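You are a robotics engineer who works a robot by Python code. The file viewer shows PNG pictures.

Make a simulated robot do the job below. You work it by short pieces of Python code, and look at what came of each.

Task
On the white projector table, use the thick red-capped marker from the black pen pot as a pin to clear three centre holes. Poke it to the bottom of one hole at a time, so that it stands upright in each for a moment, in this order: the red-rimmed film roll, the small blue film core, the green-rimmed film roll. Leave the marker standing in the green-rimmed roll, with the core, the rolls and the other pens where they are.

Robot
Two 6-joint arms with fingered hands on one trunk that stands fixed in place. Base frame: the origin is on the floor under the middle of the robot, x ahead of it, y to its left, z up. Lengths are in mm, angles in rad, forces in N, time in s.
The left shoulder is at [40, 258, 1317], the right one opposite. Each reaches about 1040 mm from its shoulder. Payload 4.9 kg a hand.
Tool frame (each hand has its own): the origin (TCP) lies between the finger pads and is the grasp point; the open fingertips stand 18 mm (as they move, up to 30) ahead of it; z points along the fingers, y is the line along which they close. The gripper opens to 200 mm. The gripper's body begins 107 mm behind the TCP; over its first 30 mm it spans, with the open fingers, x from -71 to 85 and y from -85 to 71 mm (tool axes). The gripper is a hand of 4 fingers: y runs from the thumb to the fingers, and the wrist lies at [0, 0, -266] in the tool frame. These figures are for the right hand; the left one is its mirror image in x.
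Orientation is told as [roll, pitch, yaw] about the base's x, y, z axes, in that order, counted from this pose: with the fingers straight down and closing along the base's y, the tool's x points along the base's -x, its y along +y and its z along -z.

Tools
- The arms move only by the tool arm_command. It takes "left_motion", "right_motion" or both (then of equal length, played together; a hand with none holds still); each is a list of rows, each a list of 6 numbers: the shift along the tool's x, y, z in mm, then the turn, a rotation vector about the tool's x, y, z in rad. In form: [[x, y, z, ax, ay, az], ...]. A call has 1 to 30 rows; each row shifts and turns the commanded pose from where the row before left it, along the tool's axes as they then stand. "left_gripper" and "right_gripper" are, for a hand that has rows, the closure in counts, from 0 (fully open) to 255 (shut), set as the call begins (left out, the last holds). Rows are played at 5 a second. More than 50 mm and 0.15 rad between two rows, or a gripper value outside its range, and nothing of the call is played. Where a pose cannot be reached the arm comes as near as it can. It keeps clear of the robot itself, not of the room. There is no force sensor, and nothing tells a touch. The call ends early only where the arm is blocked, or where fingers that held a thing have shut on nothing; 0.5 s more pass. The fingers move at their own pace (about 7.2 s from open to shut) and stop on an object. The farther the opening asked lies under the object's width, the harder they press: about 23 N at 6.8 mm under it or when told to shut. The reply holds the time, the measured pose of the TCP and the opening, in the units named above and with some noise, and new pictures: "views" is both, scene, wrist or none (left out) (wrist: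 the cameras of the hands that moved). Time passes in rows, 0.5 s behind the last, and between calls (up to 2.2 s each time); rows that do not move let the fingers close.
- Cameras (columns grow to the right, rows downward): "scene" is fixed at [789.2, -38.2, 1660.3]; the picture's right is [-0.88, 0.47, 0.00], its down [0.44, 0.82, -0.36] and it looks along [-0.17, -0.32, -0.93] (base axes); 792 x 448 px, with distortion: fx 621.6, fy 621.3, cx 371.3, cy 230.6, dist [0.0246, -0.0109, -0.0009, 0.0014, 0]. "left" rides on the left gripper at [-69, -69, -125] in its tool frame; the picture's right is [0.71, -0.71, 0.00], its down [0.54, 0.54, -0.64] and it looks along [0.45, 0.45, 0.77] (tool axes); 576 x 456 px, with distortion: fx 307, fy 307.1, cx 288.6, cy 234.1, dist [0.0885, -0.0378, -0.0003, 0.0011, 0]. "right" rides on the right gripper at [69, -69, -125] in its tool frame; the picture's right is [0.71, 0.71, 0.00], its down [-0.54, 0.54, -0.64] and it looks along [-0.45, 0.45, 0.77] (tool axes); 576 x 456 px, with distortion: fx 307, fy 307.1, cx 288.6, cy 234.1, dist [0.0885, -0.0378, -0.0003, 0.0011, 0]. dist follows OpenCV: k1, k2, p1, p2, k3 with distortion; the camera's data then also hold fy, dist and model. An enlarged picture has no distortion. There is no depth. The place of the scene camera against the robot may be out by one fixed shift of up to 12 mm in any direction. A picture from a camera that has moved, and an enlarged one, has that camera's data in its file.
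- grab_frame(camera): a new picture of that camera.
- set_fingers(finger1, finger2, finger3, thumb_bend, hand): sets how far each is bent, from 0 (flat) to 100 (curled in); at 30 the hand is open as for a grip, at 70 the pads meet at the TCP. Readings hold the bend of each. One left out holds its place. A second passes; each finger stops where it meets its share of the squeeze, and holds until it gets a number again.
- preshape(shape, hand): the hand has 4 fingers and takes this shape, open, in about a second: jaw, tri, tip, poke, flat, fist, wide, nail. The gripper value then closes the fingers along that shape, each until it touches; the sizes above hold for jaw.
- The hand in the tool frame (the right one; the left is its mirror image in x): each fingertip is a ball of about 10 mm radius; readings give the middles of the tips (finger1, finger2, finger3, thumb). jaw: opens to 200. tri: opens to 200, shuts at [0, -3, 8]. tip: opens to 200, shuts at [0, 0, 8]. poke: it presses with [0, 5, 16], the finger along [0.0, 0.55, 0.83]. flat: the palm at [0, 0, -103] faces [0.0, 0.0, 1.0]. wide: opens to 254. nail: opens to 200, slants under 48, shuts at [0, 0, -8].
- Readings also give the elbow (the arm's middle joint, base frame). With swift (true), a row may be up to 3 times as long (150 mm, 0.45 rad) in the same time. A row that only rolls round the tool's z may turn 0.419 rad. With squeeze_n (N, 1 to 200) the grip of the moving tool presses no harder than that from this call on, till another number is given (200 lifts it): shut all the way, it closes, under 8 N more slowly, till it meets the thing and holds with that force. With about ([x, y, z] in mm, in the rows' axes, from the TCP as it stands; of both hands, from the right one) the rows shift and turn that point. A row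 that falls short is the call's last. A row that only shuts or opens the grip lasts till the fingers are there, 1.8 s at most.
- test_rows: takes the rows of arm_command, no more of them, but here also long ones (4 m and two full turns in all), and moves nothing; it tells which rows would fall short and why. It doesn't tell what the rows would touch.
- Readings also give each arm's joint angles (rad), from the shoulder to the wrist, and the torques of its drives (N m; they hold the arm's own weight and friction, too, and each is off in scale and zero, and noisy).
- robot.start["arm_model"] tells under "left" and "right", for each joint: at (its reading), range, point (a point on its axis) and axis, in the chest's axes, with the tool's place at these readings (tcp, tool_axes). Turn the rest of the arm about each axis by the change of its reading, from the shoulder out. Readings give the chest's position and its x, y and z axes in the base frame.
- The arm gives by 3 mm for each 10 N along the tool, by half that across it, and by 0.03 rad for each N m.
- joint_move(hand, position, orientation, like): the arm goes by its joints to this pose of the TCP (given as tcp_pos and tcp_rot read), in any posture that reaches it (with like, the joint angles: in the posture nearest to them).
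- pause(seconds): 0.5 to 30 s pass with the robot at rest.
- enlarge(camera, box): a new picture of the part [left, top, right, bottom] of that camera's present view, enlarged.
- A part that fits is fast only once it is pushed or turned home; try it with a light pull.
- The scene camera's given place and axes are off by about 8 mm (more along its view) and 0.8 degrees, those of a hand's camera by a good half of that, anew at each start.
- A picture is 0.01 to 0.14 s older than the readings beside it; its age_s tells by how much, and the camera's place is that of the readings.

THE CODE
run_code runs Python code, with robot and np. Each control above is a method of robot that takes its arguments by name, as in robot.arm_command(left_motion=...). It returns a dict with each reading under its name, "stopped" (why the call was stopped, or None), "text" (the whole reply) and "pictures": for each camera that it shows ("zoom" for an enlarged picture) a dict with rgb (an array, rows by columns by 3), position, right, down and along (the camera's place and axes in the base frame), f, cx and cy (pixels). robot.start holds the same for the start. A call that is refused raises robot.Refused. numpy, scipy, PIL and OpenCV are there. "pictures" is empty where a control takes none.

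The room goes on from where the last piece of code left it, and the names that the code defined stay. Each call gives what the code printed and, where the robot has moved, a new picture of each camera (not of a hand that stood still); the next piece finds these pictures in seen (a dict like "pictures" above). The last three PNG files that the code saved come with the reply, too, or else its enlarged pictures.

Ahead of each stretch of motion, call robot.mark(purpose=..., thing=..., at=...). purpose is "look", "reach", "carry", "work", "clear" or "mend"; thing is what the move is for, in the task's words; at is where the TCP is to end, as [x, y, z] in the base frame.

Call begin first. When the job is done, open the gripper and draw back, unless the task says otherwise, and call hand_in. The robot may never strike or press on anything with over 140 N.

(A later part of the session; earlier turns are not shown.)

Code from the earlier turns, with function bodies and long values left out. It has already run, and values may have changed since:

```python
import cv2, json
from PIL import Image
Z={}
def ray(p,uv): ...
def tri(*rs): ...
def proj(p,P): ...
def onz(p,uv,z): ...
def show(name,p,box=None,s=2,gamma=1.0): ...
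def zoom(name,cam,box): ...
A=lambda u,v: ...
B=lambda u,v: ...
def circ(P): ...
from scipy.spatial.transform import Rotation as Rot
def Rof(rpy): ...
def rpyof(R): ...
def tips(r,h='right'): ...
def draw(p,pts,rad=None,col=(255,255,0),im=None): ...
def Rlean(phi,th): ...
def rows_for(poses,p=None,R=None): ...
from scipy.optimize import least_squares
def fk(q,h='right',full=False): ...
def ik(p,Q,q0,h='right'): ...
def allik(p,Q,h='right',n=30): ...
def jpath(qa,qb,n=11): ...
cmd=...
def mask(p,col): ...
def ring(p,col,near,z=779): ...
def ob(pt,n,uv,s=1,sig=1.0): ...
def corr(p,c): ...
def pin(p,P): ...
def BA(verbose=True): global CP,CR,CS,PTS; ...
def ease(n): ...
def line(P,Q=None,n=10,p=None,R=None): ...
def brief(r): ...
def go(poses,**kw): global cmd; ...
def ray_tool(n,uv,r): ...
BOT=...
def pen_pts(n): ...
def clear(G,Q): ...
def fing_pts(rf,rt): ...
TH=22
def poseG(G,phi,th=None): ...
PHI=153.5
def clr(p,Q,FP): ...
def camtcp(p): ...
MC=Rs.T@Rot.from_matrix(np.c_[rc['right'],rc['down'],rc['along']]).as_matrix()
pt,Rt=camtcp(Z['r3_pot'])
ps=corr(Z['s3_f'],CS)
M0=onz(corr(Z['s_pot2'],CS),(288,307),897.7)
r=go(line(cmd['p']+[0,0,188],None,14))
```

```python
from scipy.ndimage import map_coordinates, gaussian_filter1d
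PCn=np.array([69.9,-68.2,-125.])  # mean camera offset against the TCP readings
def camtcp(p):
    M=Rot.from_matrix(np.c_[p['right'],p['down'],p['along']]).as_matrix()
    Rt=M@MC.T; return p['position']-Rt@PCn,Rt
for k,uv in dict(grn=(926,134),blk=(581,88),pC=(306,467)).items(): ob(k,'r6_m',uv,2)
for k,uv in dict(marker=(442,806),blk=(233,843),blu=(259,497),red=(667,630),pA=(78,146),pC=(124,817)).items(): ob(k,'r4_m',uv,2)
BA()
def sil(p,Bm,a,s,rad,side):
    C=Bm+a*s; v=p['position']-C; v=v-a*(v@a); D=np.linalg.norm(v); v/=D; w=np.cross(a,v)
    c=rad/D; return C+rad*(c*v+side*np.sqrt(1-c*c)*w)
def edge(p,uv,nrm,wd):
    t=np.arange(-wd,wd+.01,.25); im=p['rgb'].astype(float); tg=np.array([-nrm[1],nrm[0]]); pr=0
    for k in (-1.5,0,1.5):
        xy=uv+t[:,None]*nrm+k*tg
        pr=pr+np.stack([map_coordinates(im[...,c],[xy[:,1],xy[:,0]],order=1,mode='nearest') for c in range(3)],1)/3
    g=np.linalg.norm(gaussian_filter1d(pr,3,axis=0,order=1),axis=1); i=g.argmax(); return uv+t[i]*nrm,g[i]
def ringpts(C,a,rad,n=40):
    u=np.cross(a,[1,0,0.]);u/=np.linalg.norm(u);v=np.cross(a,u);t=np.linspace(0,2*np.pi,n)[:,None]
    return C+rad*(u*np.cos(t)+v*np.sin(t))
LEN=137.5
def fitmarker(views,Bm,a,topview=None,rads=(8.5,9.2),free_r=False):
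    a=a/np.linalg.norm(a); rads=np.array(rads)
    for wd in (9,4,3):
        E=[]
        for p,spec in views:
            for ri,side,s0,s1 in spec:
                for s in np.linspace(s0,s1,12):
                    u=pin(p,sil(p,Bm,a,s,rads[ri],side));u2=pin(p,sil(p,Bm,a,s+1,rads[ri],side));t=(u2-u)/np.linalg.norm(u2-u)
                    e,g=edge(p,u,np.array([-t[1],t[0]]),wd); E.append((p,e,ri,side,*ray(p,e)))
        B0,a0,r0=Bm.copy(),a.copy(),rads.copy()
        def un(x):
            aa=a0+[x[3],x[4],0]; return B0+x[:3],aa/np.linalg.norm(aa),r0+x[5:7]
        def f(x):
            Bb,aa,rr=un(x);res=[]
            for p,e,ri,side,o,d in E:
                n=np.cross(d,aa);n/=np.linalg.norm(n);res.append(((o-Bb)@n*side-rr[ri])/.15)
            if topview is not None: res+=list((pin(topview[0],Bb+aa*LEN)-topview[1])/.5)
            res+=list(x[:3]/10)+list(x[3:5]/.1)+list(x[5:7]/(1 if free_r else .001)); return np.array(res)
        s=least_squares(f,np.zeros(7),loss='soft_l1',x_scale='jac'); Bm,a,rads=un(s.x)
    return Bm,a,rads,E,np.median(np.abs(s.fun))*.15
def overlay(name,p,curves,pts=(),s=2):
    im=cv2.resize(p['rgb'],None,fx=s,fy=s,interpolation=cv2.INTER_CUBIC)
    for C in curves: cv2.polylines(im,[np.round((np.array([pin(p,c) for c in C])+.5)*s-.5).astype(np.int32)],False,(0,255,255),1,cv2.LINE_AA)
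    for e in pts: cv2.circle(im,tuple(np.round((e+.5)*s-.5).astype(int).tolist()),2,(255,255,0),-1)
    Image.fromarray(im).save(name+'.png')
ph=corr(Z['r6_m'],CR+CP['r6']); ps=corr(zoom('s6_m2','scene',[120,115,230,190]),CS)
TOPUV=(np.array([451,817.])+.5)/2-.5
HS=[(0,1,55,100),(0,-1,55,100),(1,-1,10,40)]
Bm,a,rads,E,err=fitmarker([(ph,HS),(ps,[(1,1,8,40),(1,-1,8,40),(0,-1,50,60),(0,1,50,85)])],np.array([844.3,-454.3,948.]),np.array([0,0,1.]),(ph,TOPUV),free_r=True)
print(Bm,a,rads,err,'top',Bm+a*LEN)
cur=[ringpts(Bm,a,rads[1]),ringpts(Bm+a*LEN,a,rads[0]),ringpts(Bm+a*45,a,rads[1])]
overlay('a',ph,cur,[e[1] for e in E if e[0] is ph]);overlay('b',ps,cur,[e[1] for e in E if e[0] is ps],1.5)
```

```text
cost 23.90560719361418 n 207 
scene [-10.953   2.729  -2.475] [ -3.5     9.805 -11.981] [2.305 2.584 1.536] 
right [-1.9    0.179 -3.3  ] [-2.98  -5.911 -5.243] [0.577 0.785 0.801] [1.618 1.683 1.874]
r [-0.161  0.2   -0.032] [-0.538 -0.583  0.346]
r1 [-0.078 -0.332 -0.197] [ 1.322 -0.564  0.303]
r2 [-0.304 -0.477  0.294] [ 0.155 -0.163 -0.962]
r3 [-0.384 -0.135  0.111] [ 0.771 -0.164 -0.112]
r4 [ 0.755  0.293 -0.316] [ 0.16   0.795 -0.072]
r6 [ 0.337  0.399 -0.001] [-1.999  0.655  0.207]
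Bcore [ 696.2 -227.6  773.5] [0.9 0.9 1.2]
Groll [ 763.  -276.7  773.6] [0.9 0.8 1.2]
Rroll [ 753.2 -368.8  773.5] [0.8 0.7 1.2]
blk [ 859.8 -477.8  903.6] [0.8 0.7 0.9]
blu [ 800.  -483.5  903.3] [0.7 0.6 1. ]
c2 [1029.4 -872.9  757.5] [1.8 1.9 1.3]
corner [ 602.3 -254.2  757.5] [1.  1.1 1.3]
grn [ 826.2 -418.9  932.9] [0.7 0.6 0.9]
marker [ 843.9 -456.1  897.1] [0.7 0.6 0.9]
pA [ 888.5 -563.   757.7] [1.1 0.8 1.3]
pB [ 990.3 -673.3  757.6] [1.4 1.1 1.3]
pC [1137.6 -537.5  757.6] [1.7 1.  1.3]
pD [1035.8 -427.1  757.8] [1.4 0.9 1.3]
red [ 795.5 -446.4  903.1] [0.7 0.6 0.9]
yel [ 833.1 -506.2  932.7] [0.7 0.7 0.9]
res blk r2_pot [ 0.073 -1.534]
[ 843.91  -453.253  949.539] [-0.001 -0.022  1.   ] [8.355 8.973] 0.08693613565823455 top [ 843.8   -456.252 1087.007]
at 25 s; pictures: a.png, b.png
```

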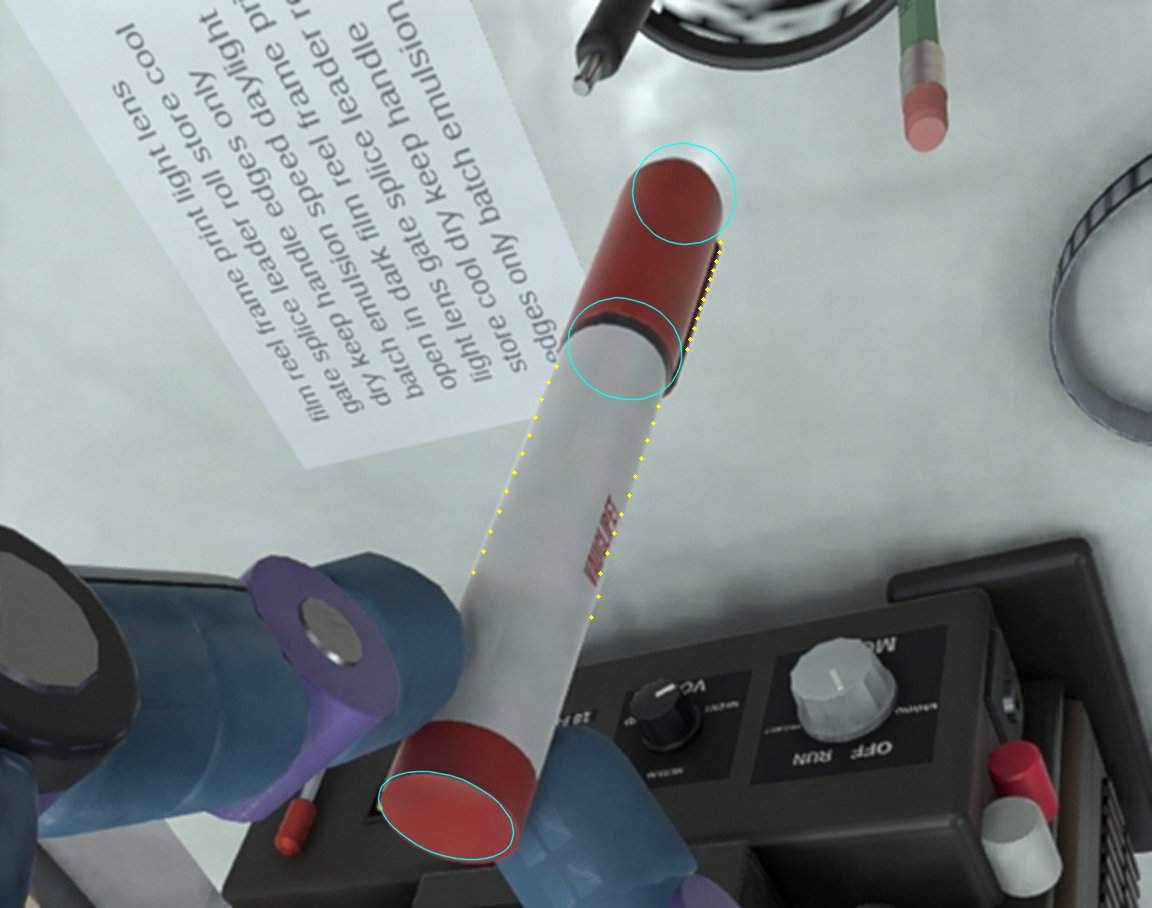

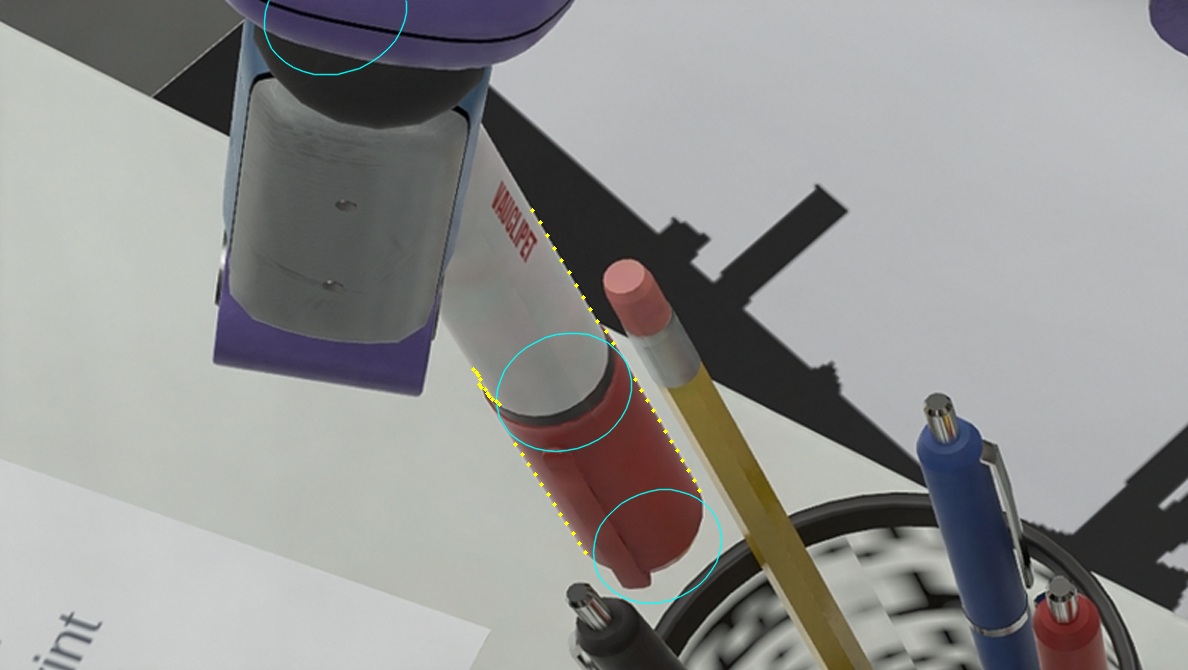

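```python
HS=[(0,1,55,100),(0,-1,55,110),(1,1,12,40)]
LEN=134.
Bm,a,rads,E,err=fitmarker([(ph,HS),(ps,[(1,1,12,40),(1,-1,12,40),(0,1,55,85)])],np.array([844.3,-454.3,952.]),np.array([0,0,1.]),(ph,TOPUV),free_r=True)
print(Bm,a,rads,err,'top',Bm+a*LEN)
cur=[ringpts(Bm,a,rads[1]-.7),ringpts(Bm+a*LEN,a,rads[0]),ringpts(Bm+a*45,a,rads[1])]
overlay('a',ph,cur,[e[1] for e in E if e[0] is ph]);overlay('b',ps,cur,[e[1] for e in E if e[0] is ps],1.5)
print('red pen tip',tri(ray(corr(Z['r_pot3'],CR+CP['r']),A(622,248)),ray(corr(Z['s_pot3'],CS),B(848,523)))[0])
print('clip low',tri(ray(ph,(717/2,245/2)),ray(ps,(638/1.5,585/1.5)))[0]-Bm)
```

```text
[ 844.091 -454.496  952.97 ] [-0.005 -0.008  1.   ] [8.249 8.952] 0.048767335898443065 top [ 843.474 -455.583 1086.964]
red pen tip [ 811.637 -453.093  761.253]
clip low [3.399 9.502 1.69 ]
at 25 s; pictures: a.png, b.png
```

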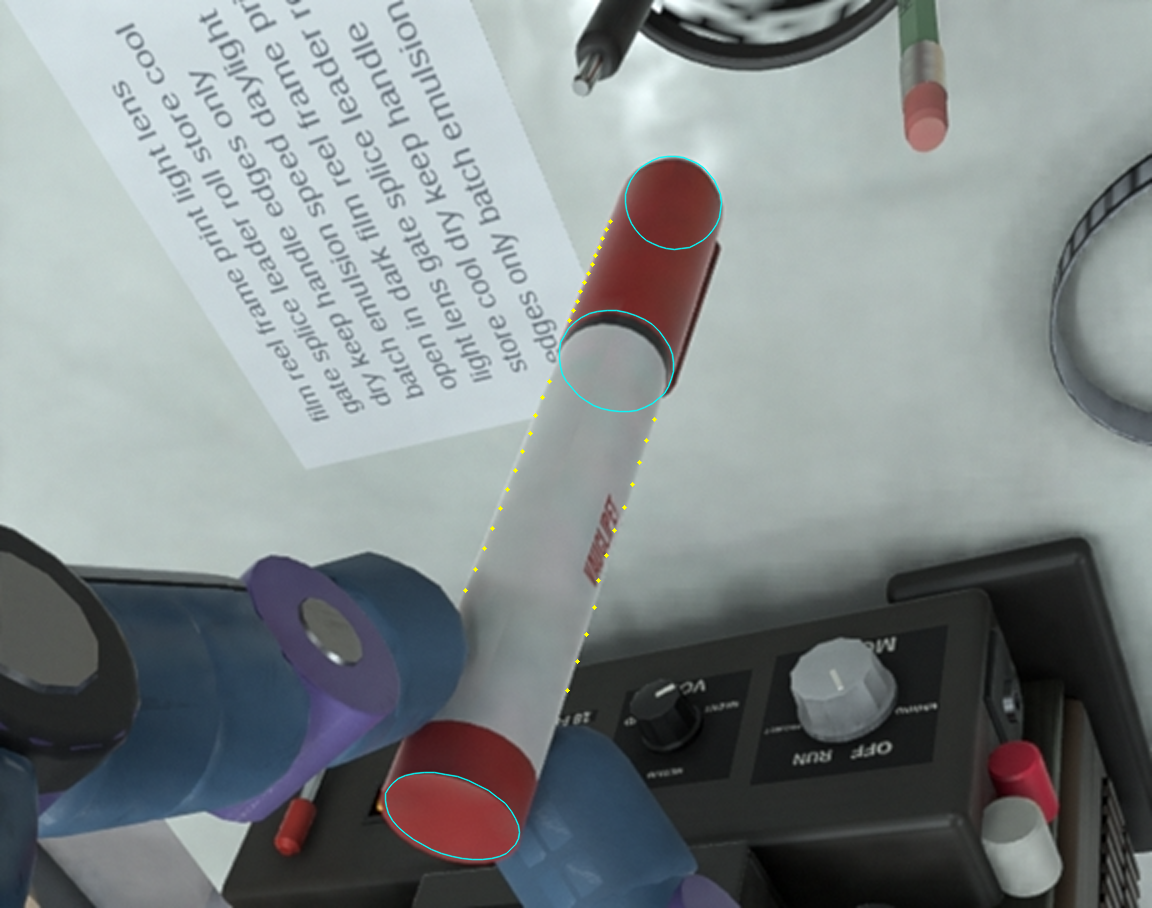

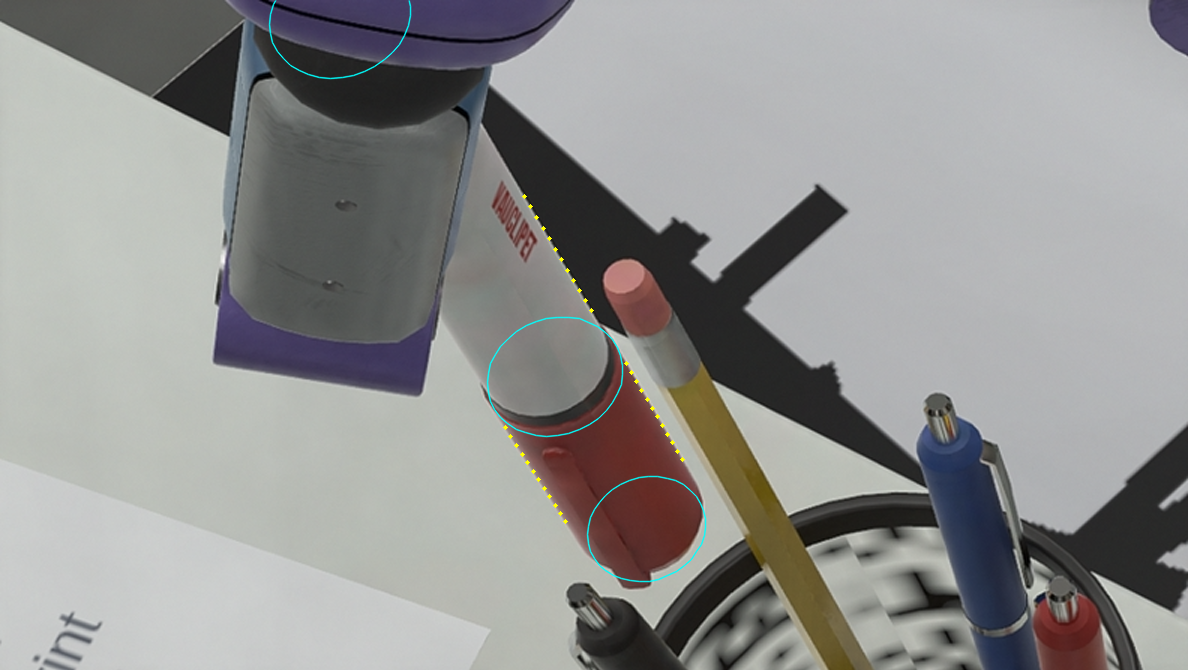

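```python
LEN=135.5
tipW=np.array([844.5,-454.4,761.3+188]); tipT=cmd['R'].T@(tipW-cmd['p']); axT=cmd['R'].T@a; print(tipT,axT)
def upright(Q,axT):
    v=Q@axT; return Rot.from_rotvec(np.cross(v,[0,0,1.])).as_matrix()@Q
PH2=185; Q2=upright(Rlean(PH2,TH),axT)
cd=np.radians(70+PH2-PHI); CLIP=np.array([np.cos(cd),np.sin(cd),0])
def target(k,z): return np.r_[PTS[k][:2],z]-1.1*CLIP
def ss(t): t=np.clip(t,0,1); return t*t*(3-2*t)
T1=target('Rroll',784); n=20; t=np.arange(1,n+1)/n
w=Rot.from_matrix(cmd['R'].T@Q2).as_rotvec(); path=[]
for h,v in zip(ss(t/.6),ss((t-.27)/.73)):
    Qq=cmd['R']@Rot.from_rotvec(w*h).as_matrix(); tp=tipW+(T1-tipW)*[h,h,v]; path.append((tp-Qq@tipT,Qq))
    d=min(np.linalg.norm(pen_pts(k)[0]-tp,axis=1).min() for k in BOT); f3=path[-1][0]+Qq@[-116,0,6]
    print(tp.round(),round(d),round(min(np.linalg.norm(pen_pts(k)[0]-f3,axis=1).min() for k in BOT)),end='; ')
    assert d>18
robot.mark(purpose='carry',thing='thick red-capped marker, to the red-rimmed film roll',at=path[-1][0].round().tolist())
r=go(path); R7=r
show('a',zoom('r7_m','right',[230,10,420,250]),None,2)
show('b',zoom('s7_m','scene',[235,200,345,280]),None,1.5)
```

```text
[ 46.858   0.276 124.501] [-0.374 -0.009 -0.927]
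[ 843. -453.  949.] 41 215; [ 838. -448.  949.] 35 214; [ 830. -441.  949.] 28 212; [ 821. -432.  949.] 22 211; [ 810. -423.  949.] 23 209; [ 799. -412.  948.] 32 202; [ 788. -402.  944.] 44 194; [ 777. -392.  935.] 56 184; [ 768. -383.  924.] 69 173; [ 760. -376.  910.] 79 161; [ 755. -372.  895.] 85 149; [ 753. -370.  879.] 89 135; [ 753. -370.  862.] 91 121; [ 753. -370.  845.] 92 107; [ 753. -370.  829.] 94 96; [ 753. -370.  814.] 96 86; [ 753. -370.  802.] 99 79; [ 753. -370.  792.] 102 75; [ 753. -370.  786.] 105 72; [ 753. -370.  784.] 106 72; stopped None t 29.5
  tcp_pos [749.1, -368.9, 917.8]
  tcp_rot [-0.01, -0.382, 0.09]
  gripper_width 13.8
  bend [26.0, 68.0, 26.0, 68.0]
  fingertips [[115.5, 0.2, 5.9], [-0.3, 16.4, 6.9], [-115.9, -0.2, 5.9], [-0.2, -14.9, 7.7]]
  joint angles [0.607, 0.243, 0.0, 1.36, 0.894, -1.946, -1.07]
  joint torques [24.23, 6.67, -0.79, 12.97, 0.15, 0.47, -0.61]
  cmd [ 750.221 -369.231  916.987] [-0.01  -0.383  0.091]
at 30 s; pictures: scene, right, a.png, b.png
```

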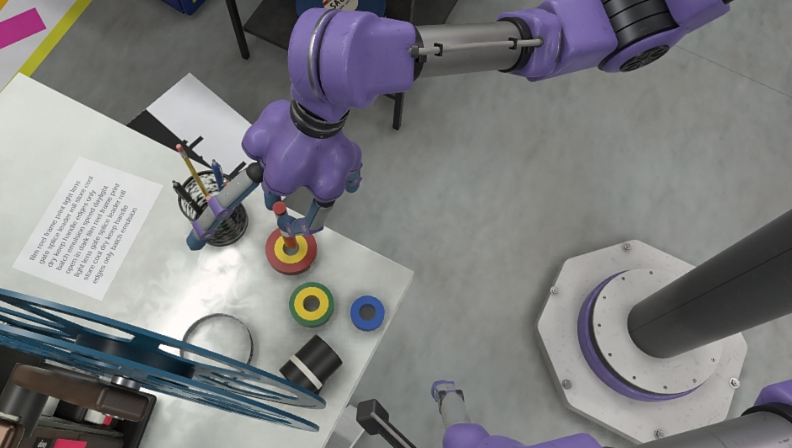

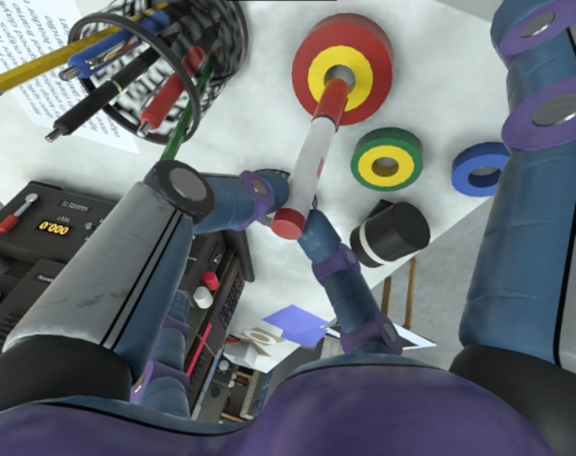

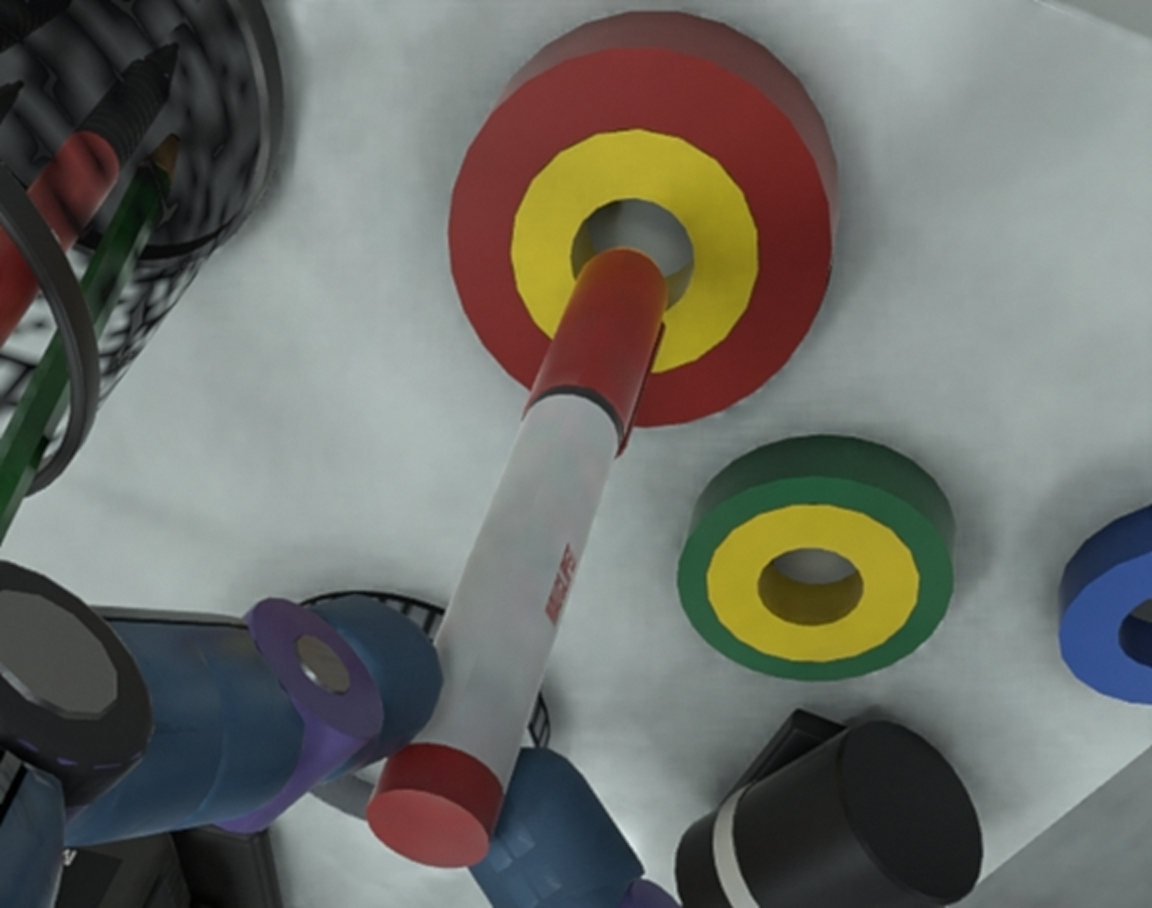

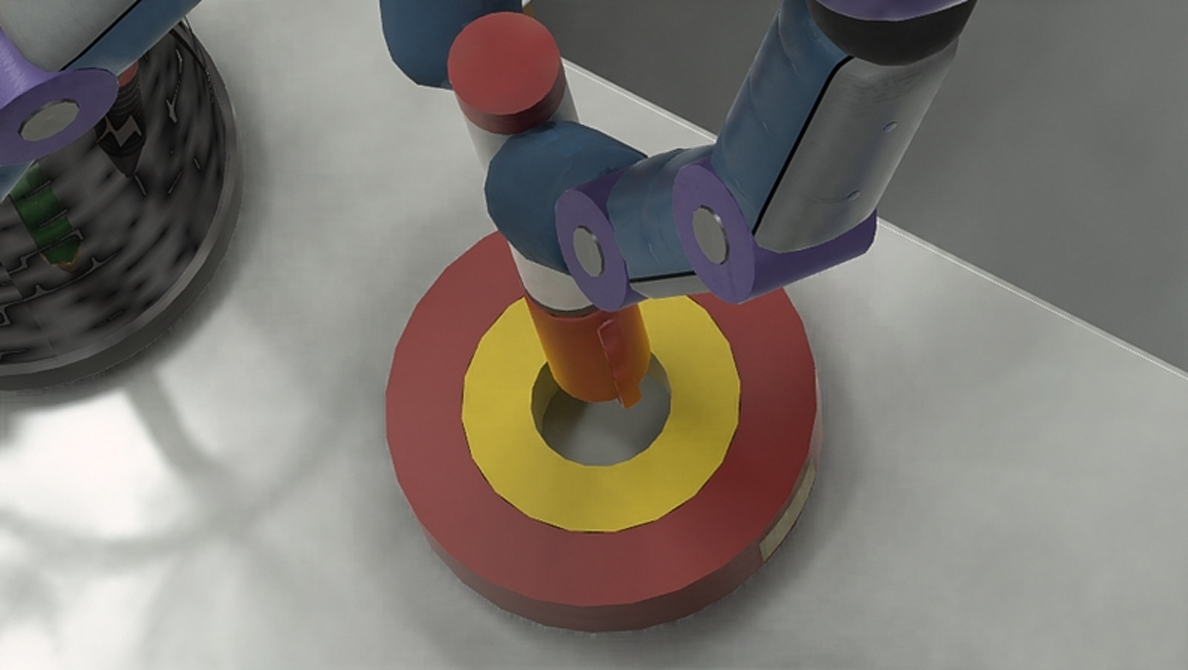

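```python
def fitring(p,C,rad,skip=None):
    C=np.array(C,float)
    for wd in (8,3):
        P=[]
        for t in np.linspace(0,2*np.pi,72,endpoint=False):
            d=np.array([np.cos(t),np.sin(t),0]);u=pin(p,C+rad*d);tg=pin(p,C+rad*d+.5*np.array([-d[1],d[0],0]))-u;tg/=np.linalg.norm(tg)
            if not(10<u[0]<p['rgb'].shape[1]-10 and 10<u[1]<p['rgb'].shape[0]-10): continue
            e,g=edge(p,u,np.array([-tg[1],tg[0]]),wd);P.append(onz(p,e,C[2]))
        P=np.array(P);s=least_squares(lambda x:(np.linalg.norm(P[:,:2]-x[:2],axis=1)-x[2])/.15,np.r_[C[:2],rad],loss='cauchy');C[:2]=s.x[:2];rad=s.x[2]
    return C,rad
zoom('r7_b','right',[400,110,540,230])
for k,nn in (('Rroll','r7_m'),('Groll','r7_m'),('Bcore','r7_b')):
    p=corr(Z[nn],CR);C,rad=fitring(p,PTS[k],24.3);print(k,C,rad,PTS[k]);ob(k,nn,pin(p,C),1,.6)
U=lambda uv,s:(np.array(uv)+.5)/s-.5
ob('top7','r7_m',(429,827),2);ob('top7','s7_m',(504,63),1.5)
BA()
ph=corr(Z['r7_m'],CR+CP['r7']);ps=corr(Z['s7_m'],CS)
print('top',tri(ray(ph,U((429,827),2)),ray(ps,U((504,63),1.5))))
print('bot',tri(ray(ph,U((622,290),2)),ray(ps,U((600,357),1.5))))
Bm,a,rads,E,err=fitmarker([(ph,HS),(ps,[(1,1,10,35),(1,-1,10,35),(0,-1,112,124)])],T1,np.array([0,0,1.]),(ph,U((429,827),2)),free_r=True)
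print(Bm,a,rads,err,'top',Bm+a*LEN,'target',target('Rroll',784))
cur=[ringpts(Bm,a,rads[1]-.7),ringpts(Bm+a*LEN,a,rads[0]),ringpts(np.r_[Bm[:2],PTS['Rroll'][2]],a,rads[1])]
overlay('a',ph,cur,[e[1] for e in E if e[0] is ph]);overlay('b',ps,cur,[e[1] for e in E if e[0] is ps],1.5)
```

```text
Rroll [ 754.355 -368.69   773.479] 24.90335675619911 [ 753.201 -368.84   773.479]
Groll [ 763.81  -276.995  773.569] 24.92896328734098 [ 762.984 -276.721  773.569]
Bcore [ 697.109 -227.767  773.524] 24.89064685091343 [ 696.157 -227.562  773.524]
cost 25.277008370874313 n 223 
scene [-10.472   1.727  -2.907] [ -5.222   9.24  -11.367] [2.146 2.479 1.454] 
right [-1.709  0.27  -3.317] [-3.204 -5.946 -4.301] [0.543 0.761 0.721] [1.535 1.632 1.742]
r [-0.09   0.204  0.043] [-0.475 -0.62  -0.139]
r1 [-0.062 -0.373 -0.14 ] [ 1.342 -0.743  0.432]
r2 [-0.323 -0.44   0.322] [ 0.099 -0.198 -0.97 ]
r3 [-0.411 -0.068  0.159] [ 0.67  -0.272 -0.132]
r4 [ 0.74   0.353 -0.255] [-0.003  0.779 -0.11 ]
r6 [0.259 0.418 0.014] [-2.155  0.442  0.078]
r7 [ 0.138 -0.09  -0.279] [0.292 0.711 0.621]
Bcore [ 696.6 -227.1  773.4] [0.8 0.8 1.1]
Groll [ 763.4 -276.3  773.4] [0.8 0.7 1.1]
Rroll [ 753.6 -368.4  773.3] [0.7 0.6 1.1]
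blk [ 859.9 -477.6  903.6] [0.7 0.6 0.9]
blu [ 800.2 -483.2  903.3] [0.6 0.6 0.9]
c2 [1029.6 -872.8  757.3] [1.6 1.8 1.3]
corner [ 602.7 -253.6  757.3] [0.9 1.  1.3]
grn [ 826.3 -418.7  933. ] [0.6 0.6 0.9]
marker [ 844.1 -455.8  897.1] [0.7 0.6 0.9]
pA [ 888.8 -562.7  757.5] [0.9 0.8 1.3]
pB [ 990.7 -673.1  757.4] [1.3 1.  1.3]
pC [1138.3 -537.4  757.4] [1.6 1.  1.3]
pD [1036.4 -426.8  757.6] [1.3 0.8 1.3]
red [ 795.7 -446.1  903.1] [0.6 0.6 0.9]
top7 [ 751.3 -370.4  921.6] [0.6 0.6 0.9]
yel [ 833.2 -505.9  932.7] [0.7 0.6 0.9]
res blk r2_pot [ 0.06 -1.54]
res [ 532.282 -456.809 1046.809] s_rf [-0.863 -1.655]
top (array([ 751.308, -370.356,  921.577]), [array([ 0.055, -0.053,  0.02 ]), array([-0.055,  0.053, -0.02 ])])
bot (array([ 751.162, -369.934,  788.951]), [array([-0.023,  0.017, -0.005]), array([ 0.023, -0.017,  0.005])])
[ 751.083 -369.895  785.829] [ 0.004 -0.002  1.   ] [8.242 9.004] 0.06967939005974522 top [ 751.665 -370.22   921.327] target [ 753.828 -369.473  784.   ]
at 30 s; pictures: a.png, b.png
```

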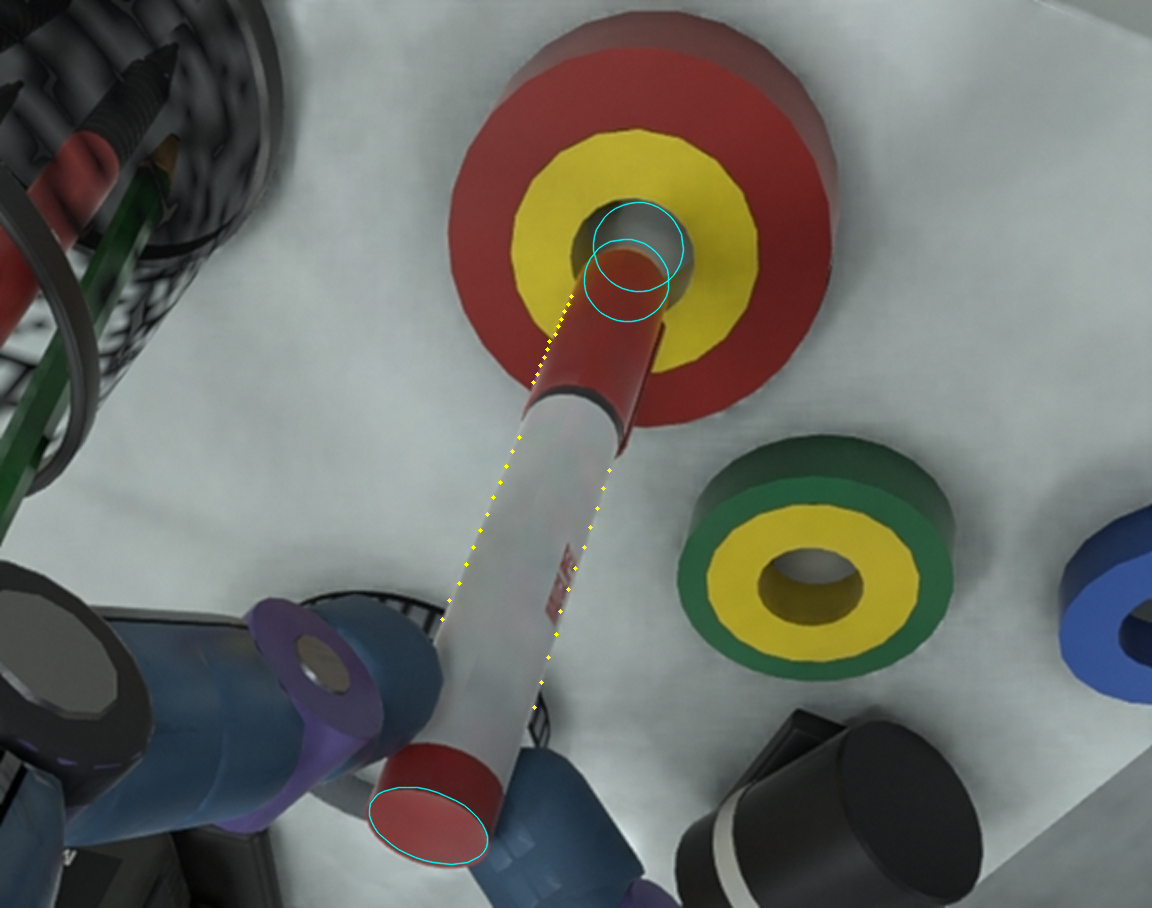

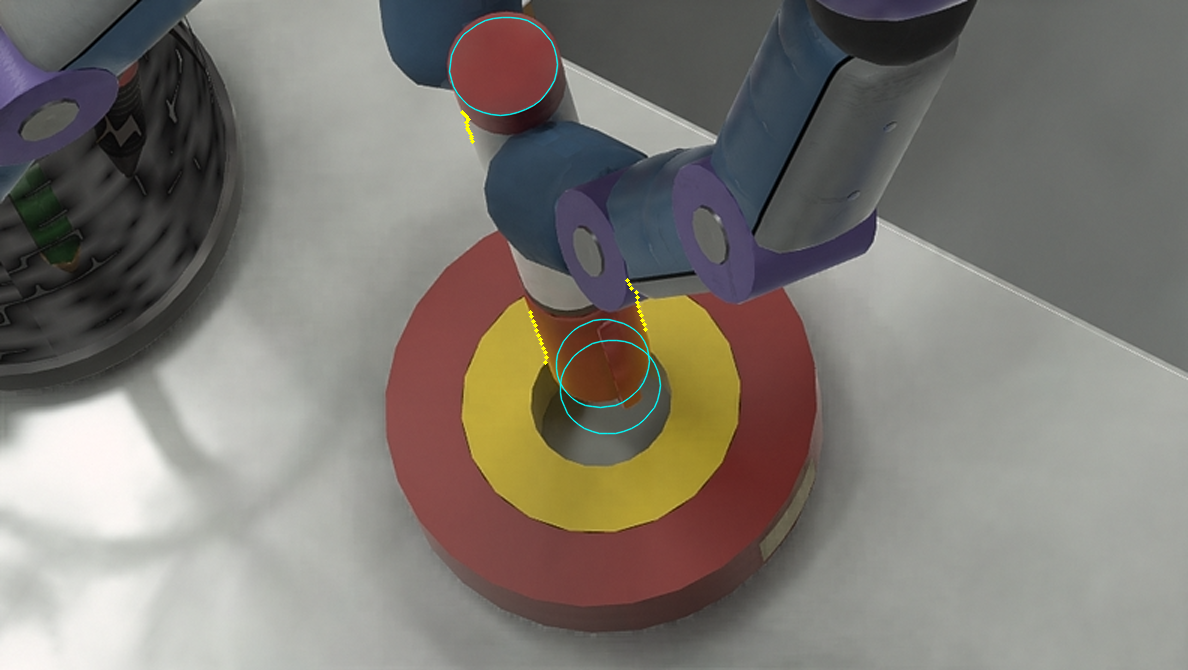

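```python
dxy=target('Rroll',784)-Bm; dxy[2]=0; print(dxy)
def insert(dxy,dz,n=10):
    t=np.arange(1,n+1)/n
    return [(cmd['p']+dxy*h+np.array([0,0,dz])*v,cmd['R']) for h,v in zip(ss(t/.3),ss(t))]
path=insert(dxy,-30)
robot.mark(purpose='work',thing='marker into the red-rimmed film roll',at=path[-1][0].round().tolist())
r=go(path+[path[-1]]*2); R8=r
def look(i,k,sbox,guess):
    global ph,ps
    ph=corr(zoom(f'r{i}_m','right',[230,10,420,250]),CR);ps=corr(zoom(f's{i}_m','scene',sbox),CS)
    Ch,_=fitring(ph,PTS[k],24.8);Cs,_=fitring(ps,PTS[k],24.8);print('ring hand',Ch,'scene',Cs,'was',PTS[k])
    ph['position']=ph['position']+Cs-Ch
    g=np.array(guess,float)
    Th,rh=fitring(ph,g+[0,0,LEN],8.5);Ts,rs_=fitring(ps,g+[0,0,LEN],8.5)
    Tp,e=tri(ray(ph,pin(ph,Th)),ray(ps,pin(ps,Ts)));print('top',Tp,e[0],rh,rs_,'uv hand',pin(ph,Th))
    Bm,a,rads,E,err=fitmarker([(ph,HS),(ps,[(1,1,20,30),(1,-1,20,38),(0,-1,112,124)])],Tp-[0,0,LEN],np.array([0,0,1.]),(ph,pin(ph,Th)),rads=(8.3,9.))
    print('bottom',Bm,'axis',a,err,'off centre',(Bm-Cs)[:2])
    cur=[ringpts(Bm,a,rads[1]-.7),ringpts(Tp,a,8.5),ringpts(Cs,np.array([0,0,1.]),12.7)]
    overlay('a',ph,cur);overlay('b',ps,cur,(),1.5)
    return Bm,a,Cs,Tp
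Bm8,a8,C8,T8=look(8,'Rroll',[235,200,345,280],target('Rroll',757.4))
p7=corr(Z['r7_m'],CR+CP['r7']);print('uv before',pin(p7,fitring(p7,PTS['top7'],8.5)[0]))
```

```text
[2.744 0.422 0.   ]
stopped None t 32.0
  tcp_pos [752.4, -370.3, 889.0]
  tcp_rot [-0.01, -0.382, 0.09]
  gripper_width 14.4
  bend [27.0, 68.0, 26.0, 68.0]
  fingertips [[115.3, 0.0, 6.0], [-0.3, 16.4, 6.9], [-115.9, -0.2, 5.9], [0.6, -14.4, 7.3]]
  joint angles [0.592, 0.234, 0.0, 1.309, 0.84, -1.854, -1.127]
  joint torques [23.16, 6.1, -0.74, 12.5, 0.18, 0.18, -0.59]
  cmd [ 752.966 -368.809  886.987] [-0.01  -0.383  0.091]
ring hand [ 754.31  -368.311  773.339] scene [ 753.495 -368.424  773.339] was [ 753.608 -368.395  773.339]
top [ 754.756 -370.009  893.299] [-0.072  0.069 -0.025] 8.484620254068243 8.626312554203368 uv hand [213.869 416.049]
bottom [ 754.506 -370.5    758.264] axis [-0.002  0.     1.   ] 0.25445992813170015 off centre [ 1.011 -2.077]
uv before [213.15  414.762]
at 32 s; pictures: scene, right, a.png, b.png
```

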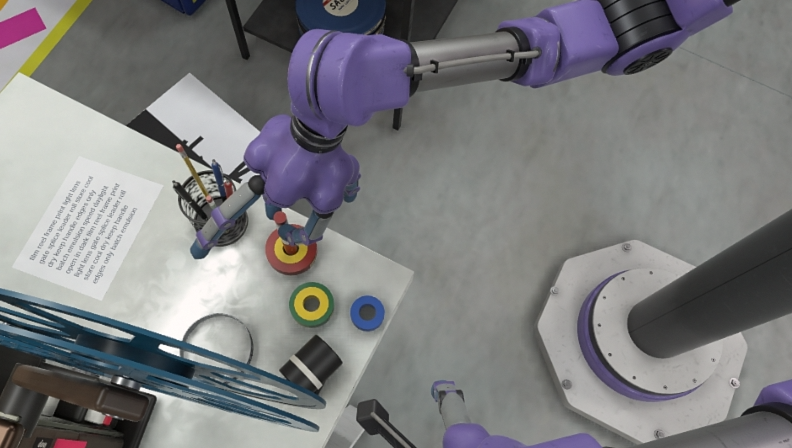

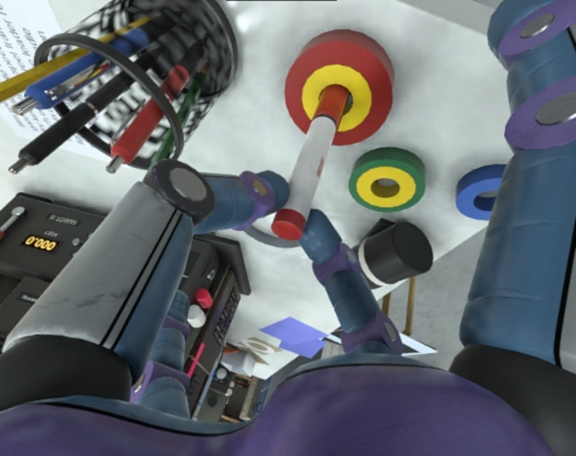

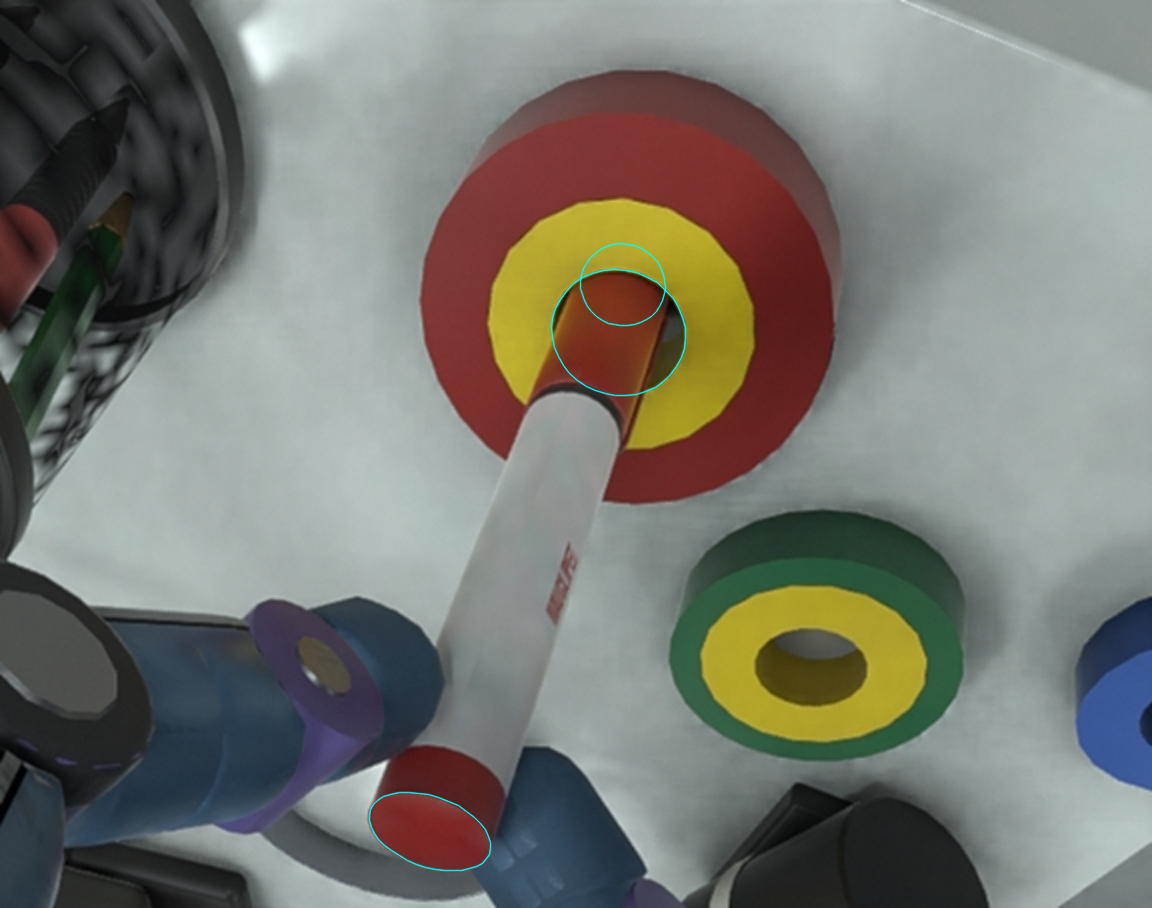

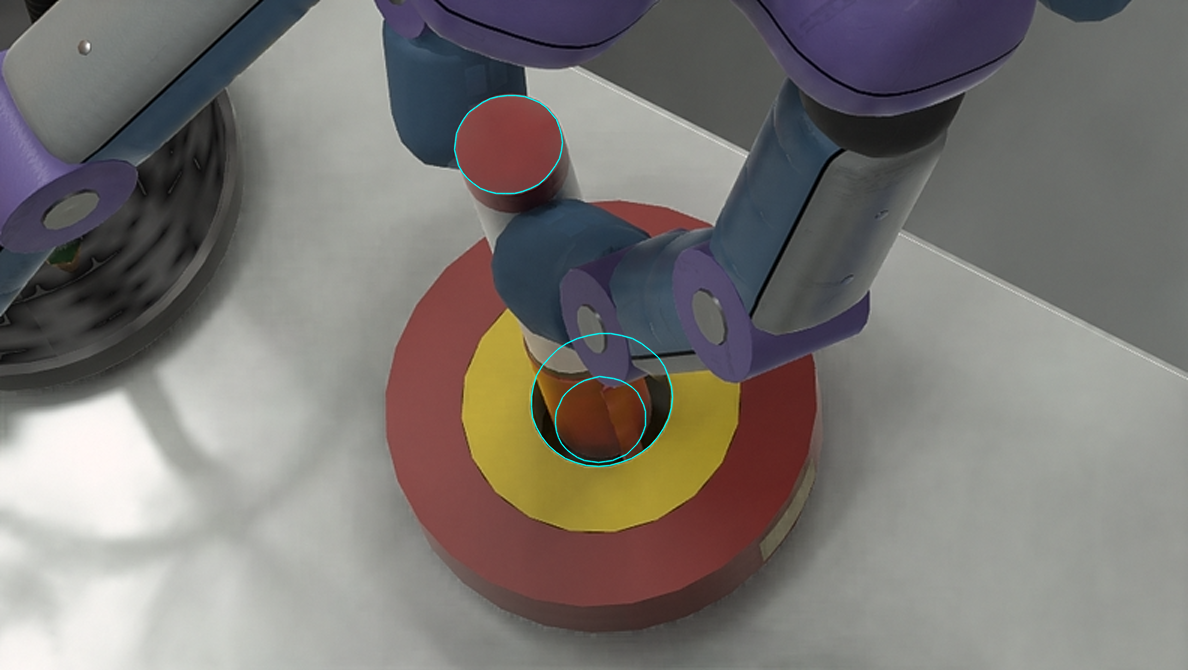

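```python
LEN=135.9
OFF=np.array([1.1,-1.0,-131.3])
def hop(k,n=18,zt=800,zh=785):
    p0=cmd['p'];p1=target(k,zh)-OFF;t=np.arange(1,n+1)/n;top=zt-OFF[2]
    z=p0[2]+(top-p0[2])*ss(t/.42)+(p1[2]-top)*ss((t-.62)/.38);h=ss((t-.28)/.66)
    return [(np.r_[p0[:2]+(p1-p0)[:2]*hh,zz],cmd['R']) for hh,zz in zip(h,z)]
robot.pause(seconds=1.0)
path=hop('Bcore');print([ (p+OFF).round() for p,_ in path])
robot.mark(purpose='carry',thing='thick red-capped marker, to the small blue film core',at=path[-1][0].round().tolist())
r=go(path);R9=r
Bm9,a9,C9,T9=look(9,'Bcore',[312,268,422,342],target('Bcore',785))
```

```text
[array([ 754., -370.,  758.]), array([ 754., -370.,  763.]), array([ 754., -370.,  771.]), array([ 754., -370.,  780.]), array([ 754., -370.,  788.]), array([ 753., -367.,  795.]), array([ 750., -360.,  799.]), array([ 745., -348.,  800.]), array([ 739., -333.,  800.]), array([ 732., -316.,  800.]), array([ 725., -299.,  800.]), array([ 718., -281.,  799.]), array([ 711., -264.,  797.]), array([ 705., -250.,  794.]), array([ 701., -238.,  791.]), array([ 698., -231.,  788.]), array([ 697., -228.,  786.]), array([ 697., -228.,  785.])]
stopped None t 37.1
  tcp_pos [693.8, -228.2, 917.4]
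  tcp_rot [-0.01, -0.382, 0.09]
  gripper_width 14.1
  bend [26.0, 68.0, 26.0, 68.0]
  fingertips [[115.3, 0.0, 6.0], [-0.3, 16.4, 6.9], [-115.9, -0.2, 5.9], [0.6, -14.4, 7.3]]
  joint angles [0.457, -0.063, 0.0, 1.625, 0.681, -2.107, -0.934]
  joint torques [21.23, 0.29, -0.73, 12.33, 0.2, 0.14, -0.53]
  cmd [ 695.669 -227.133  916.3  ] [-0.01  -0.383  0.091]
ring hand [ 696.239 -228.077  773.371] scene [ 696.439 -226.96   773.371] was [ 696.55  -227.055  773.371]
top [ 697.005 -226.874  921.834] [-0.116  0.137 -0.018] 8.540345764463893 8.621668548883708 uv hand [215.195 415.986]
bottom [ 694.008 -231.32   787.009] axis [0.017 0.024 1.   ] 0.08032325606190761 off centre [-2.431 -4.36 ]
at 37 s; pictures: scene, right, a.png, b.png
```

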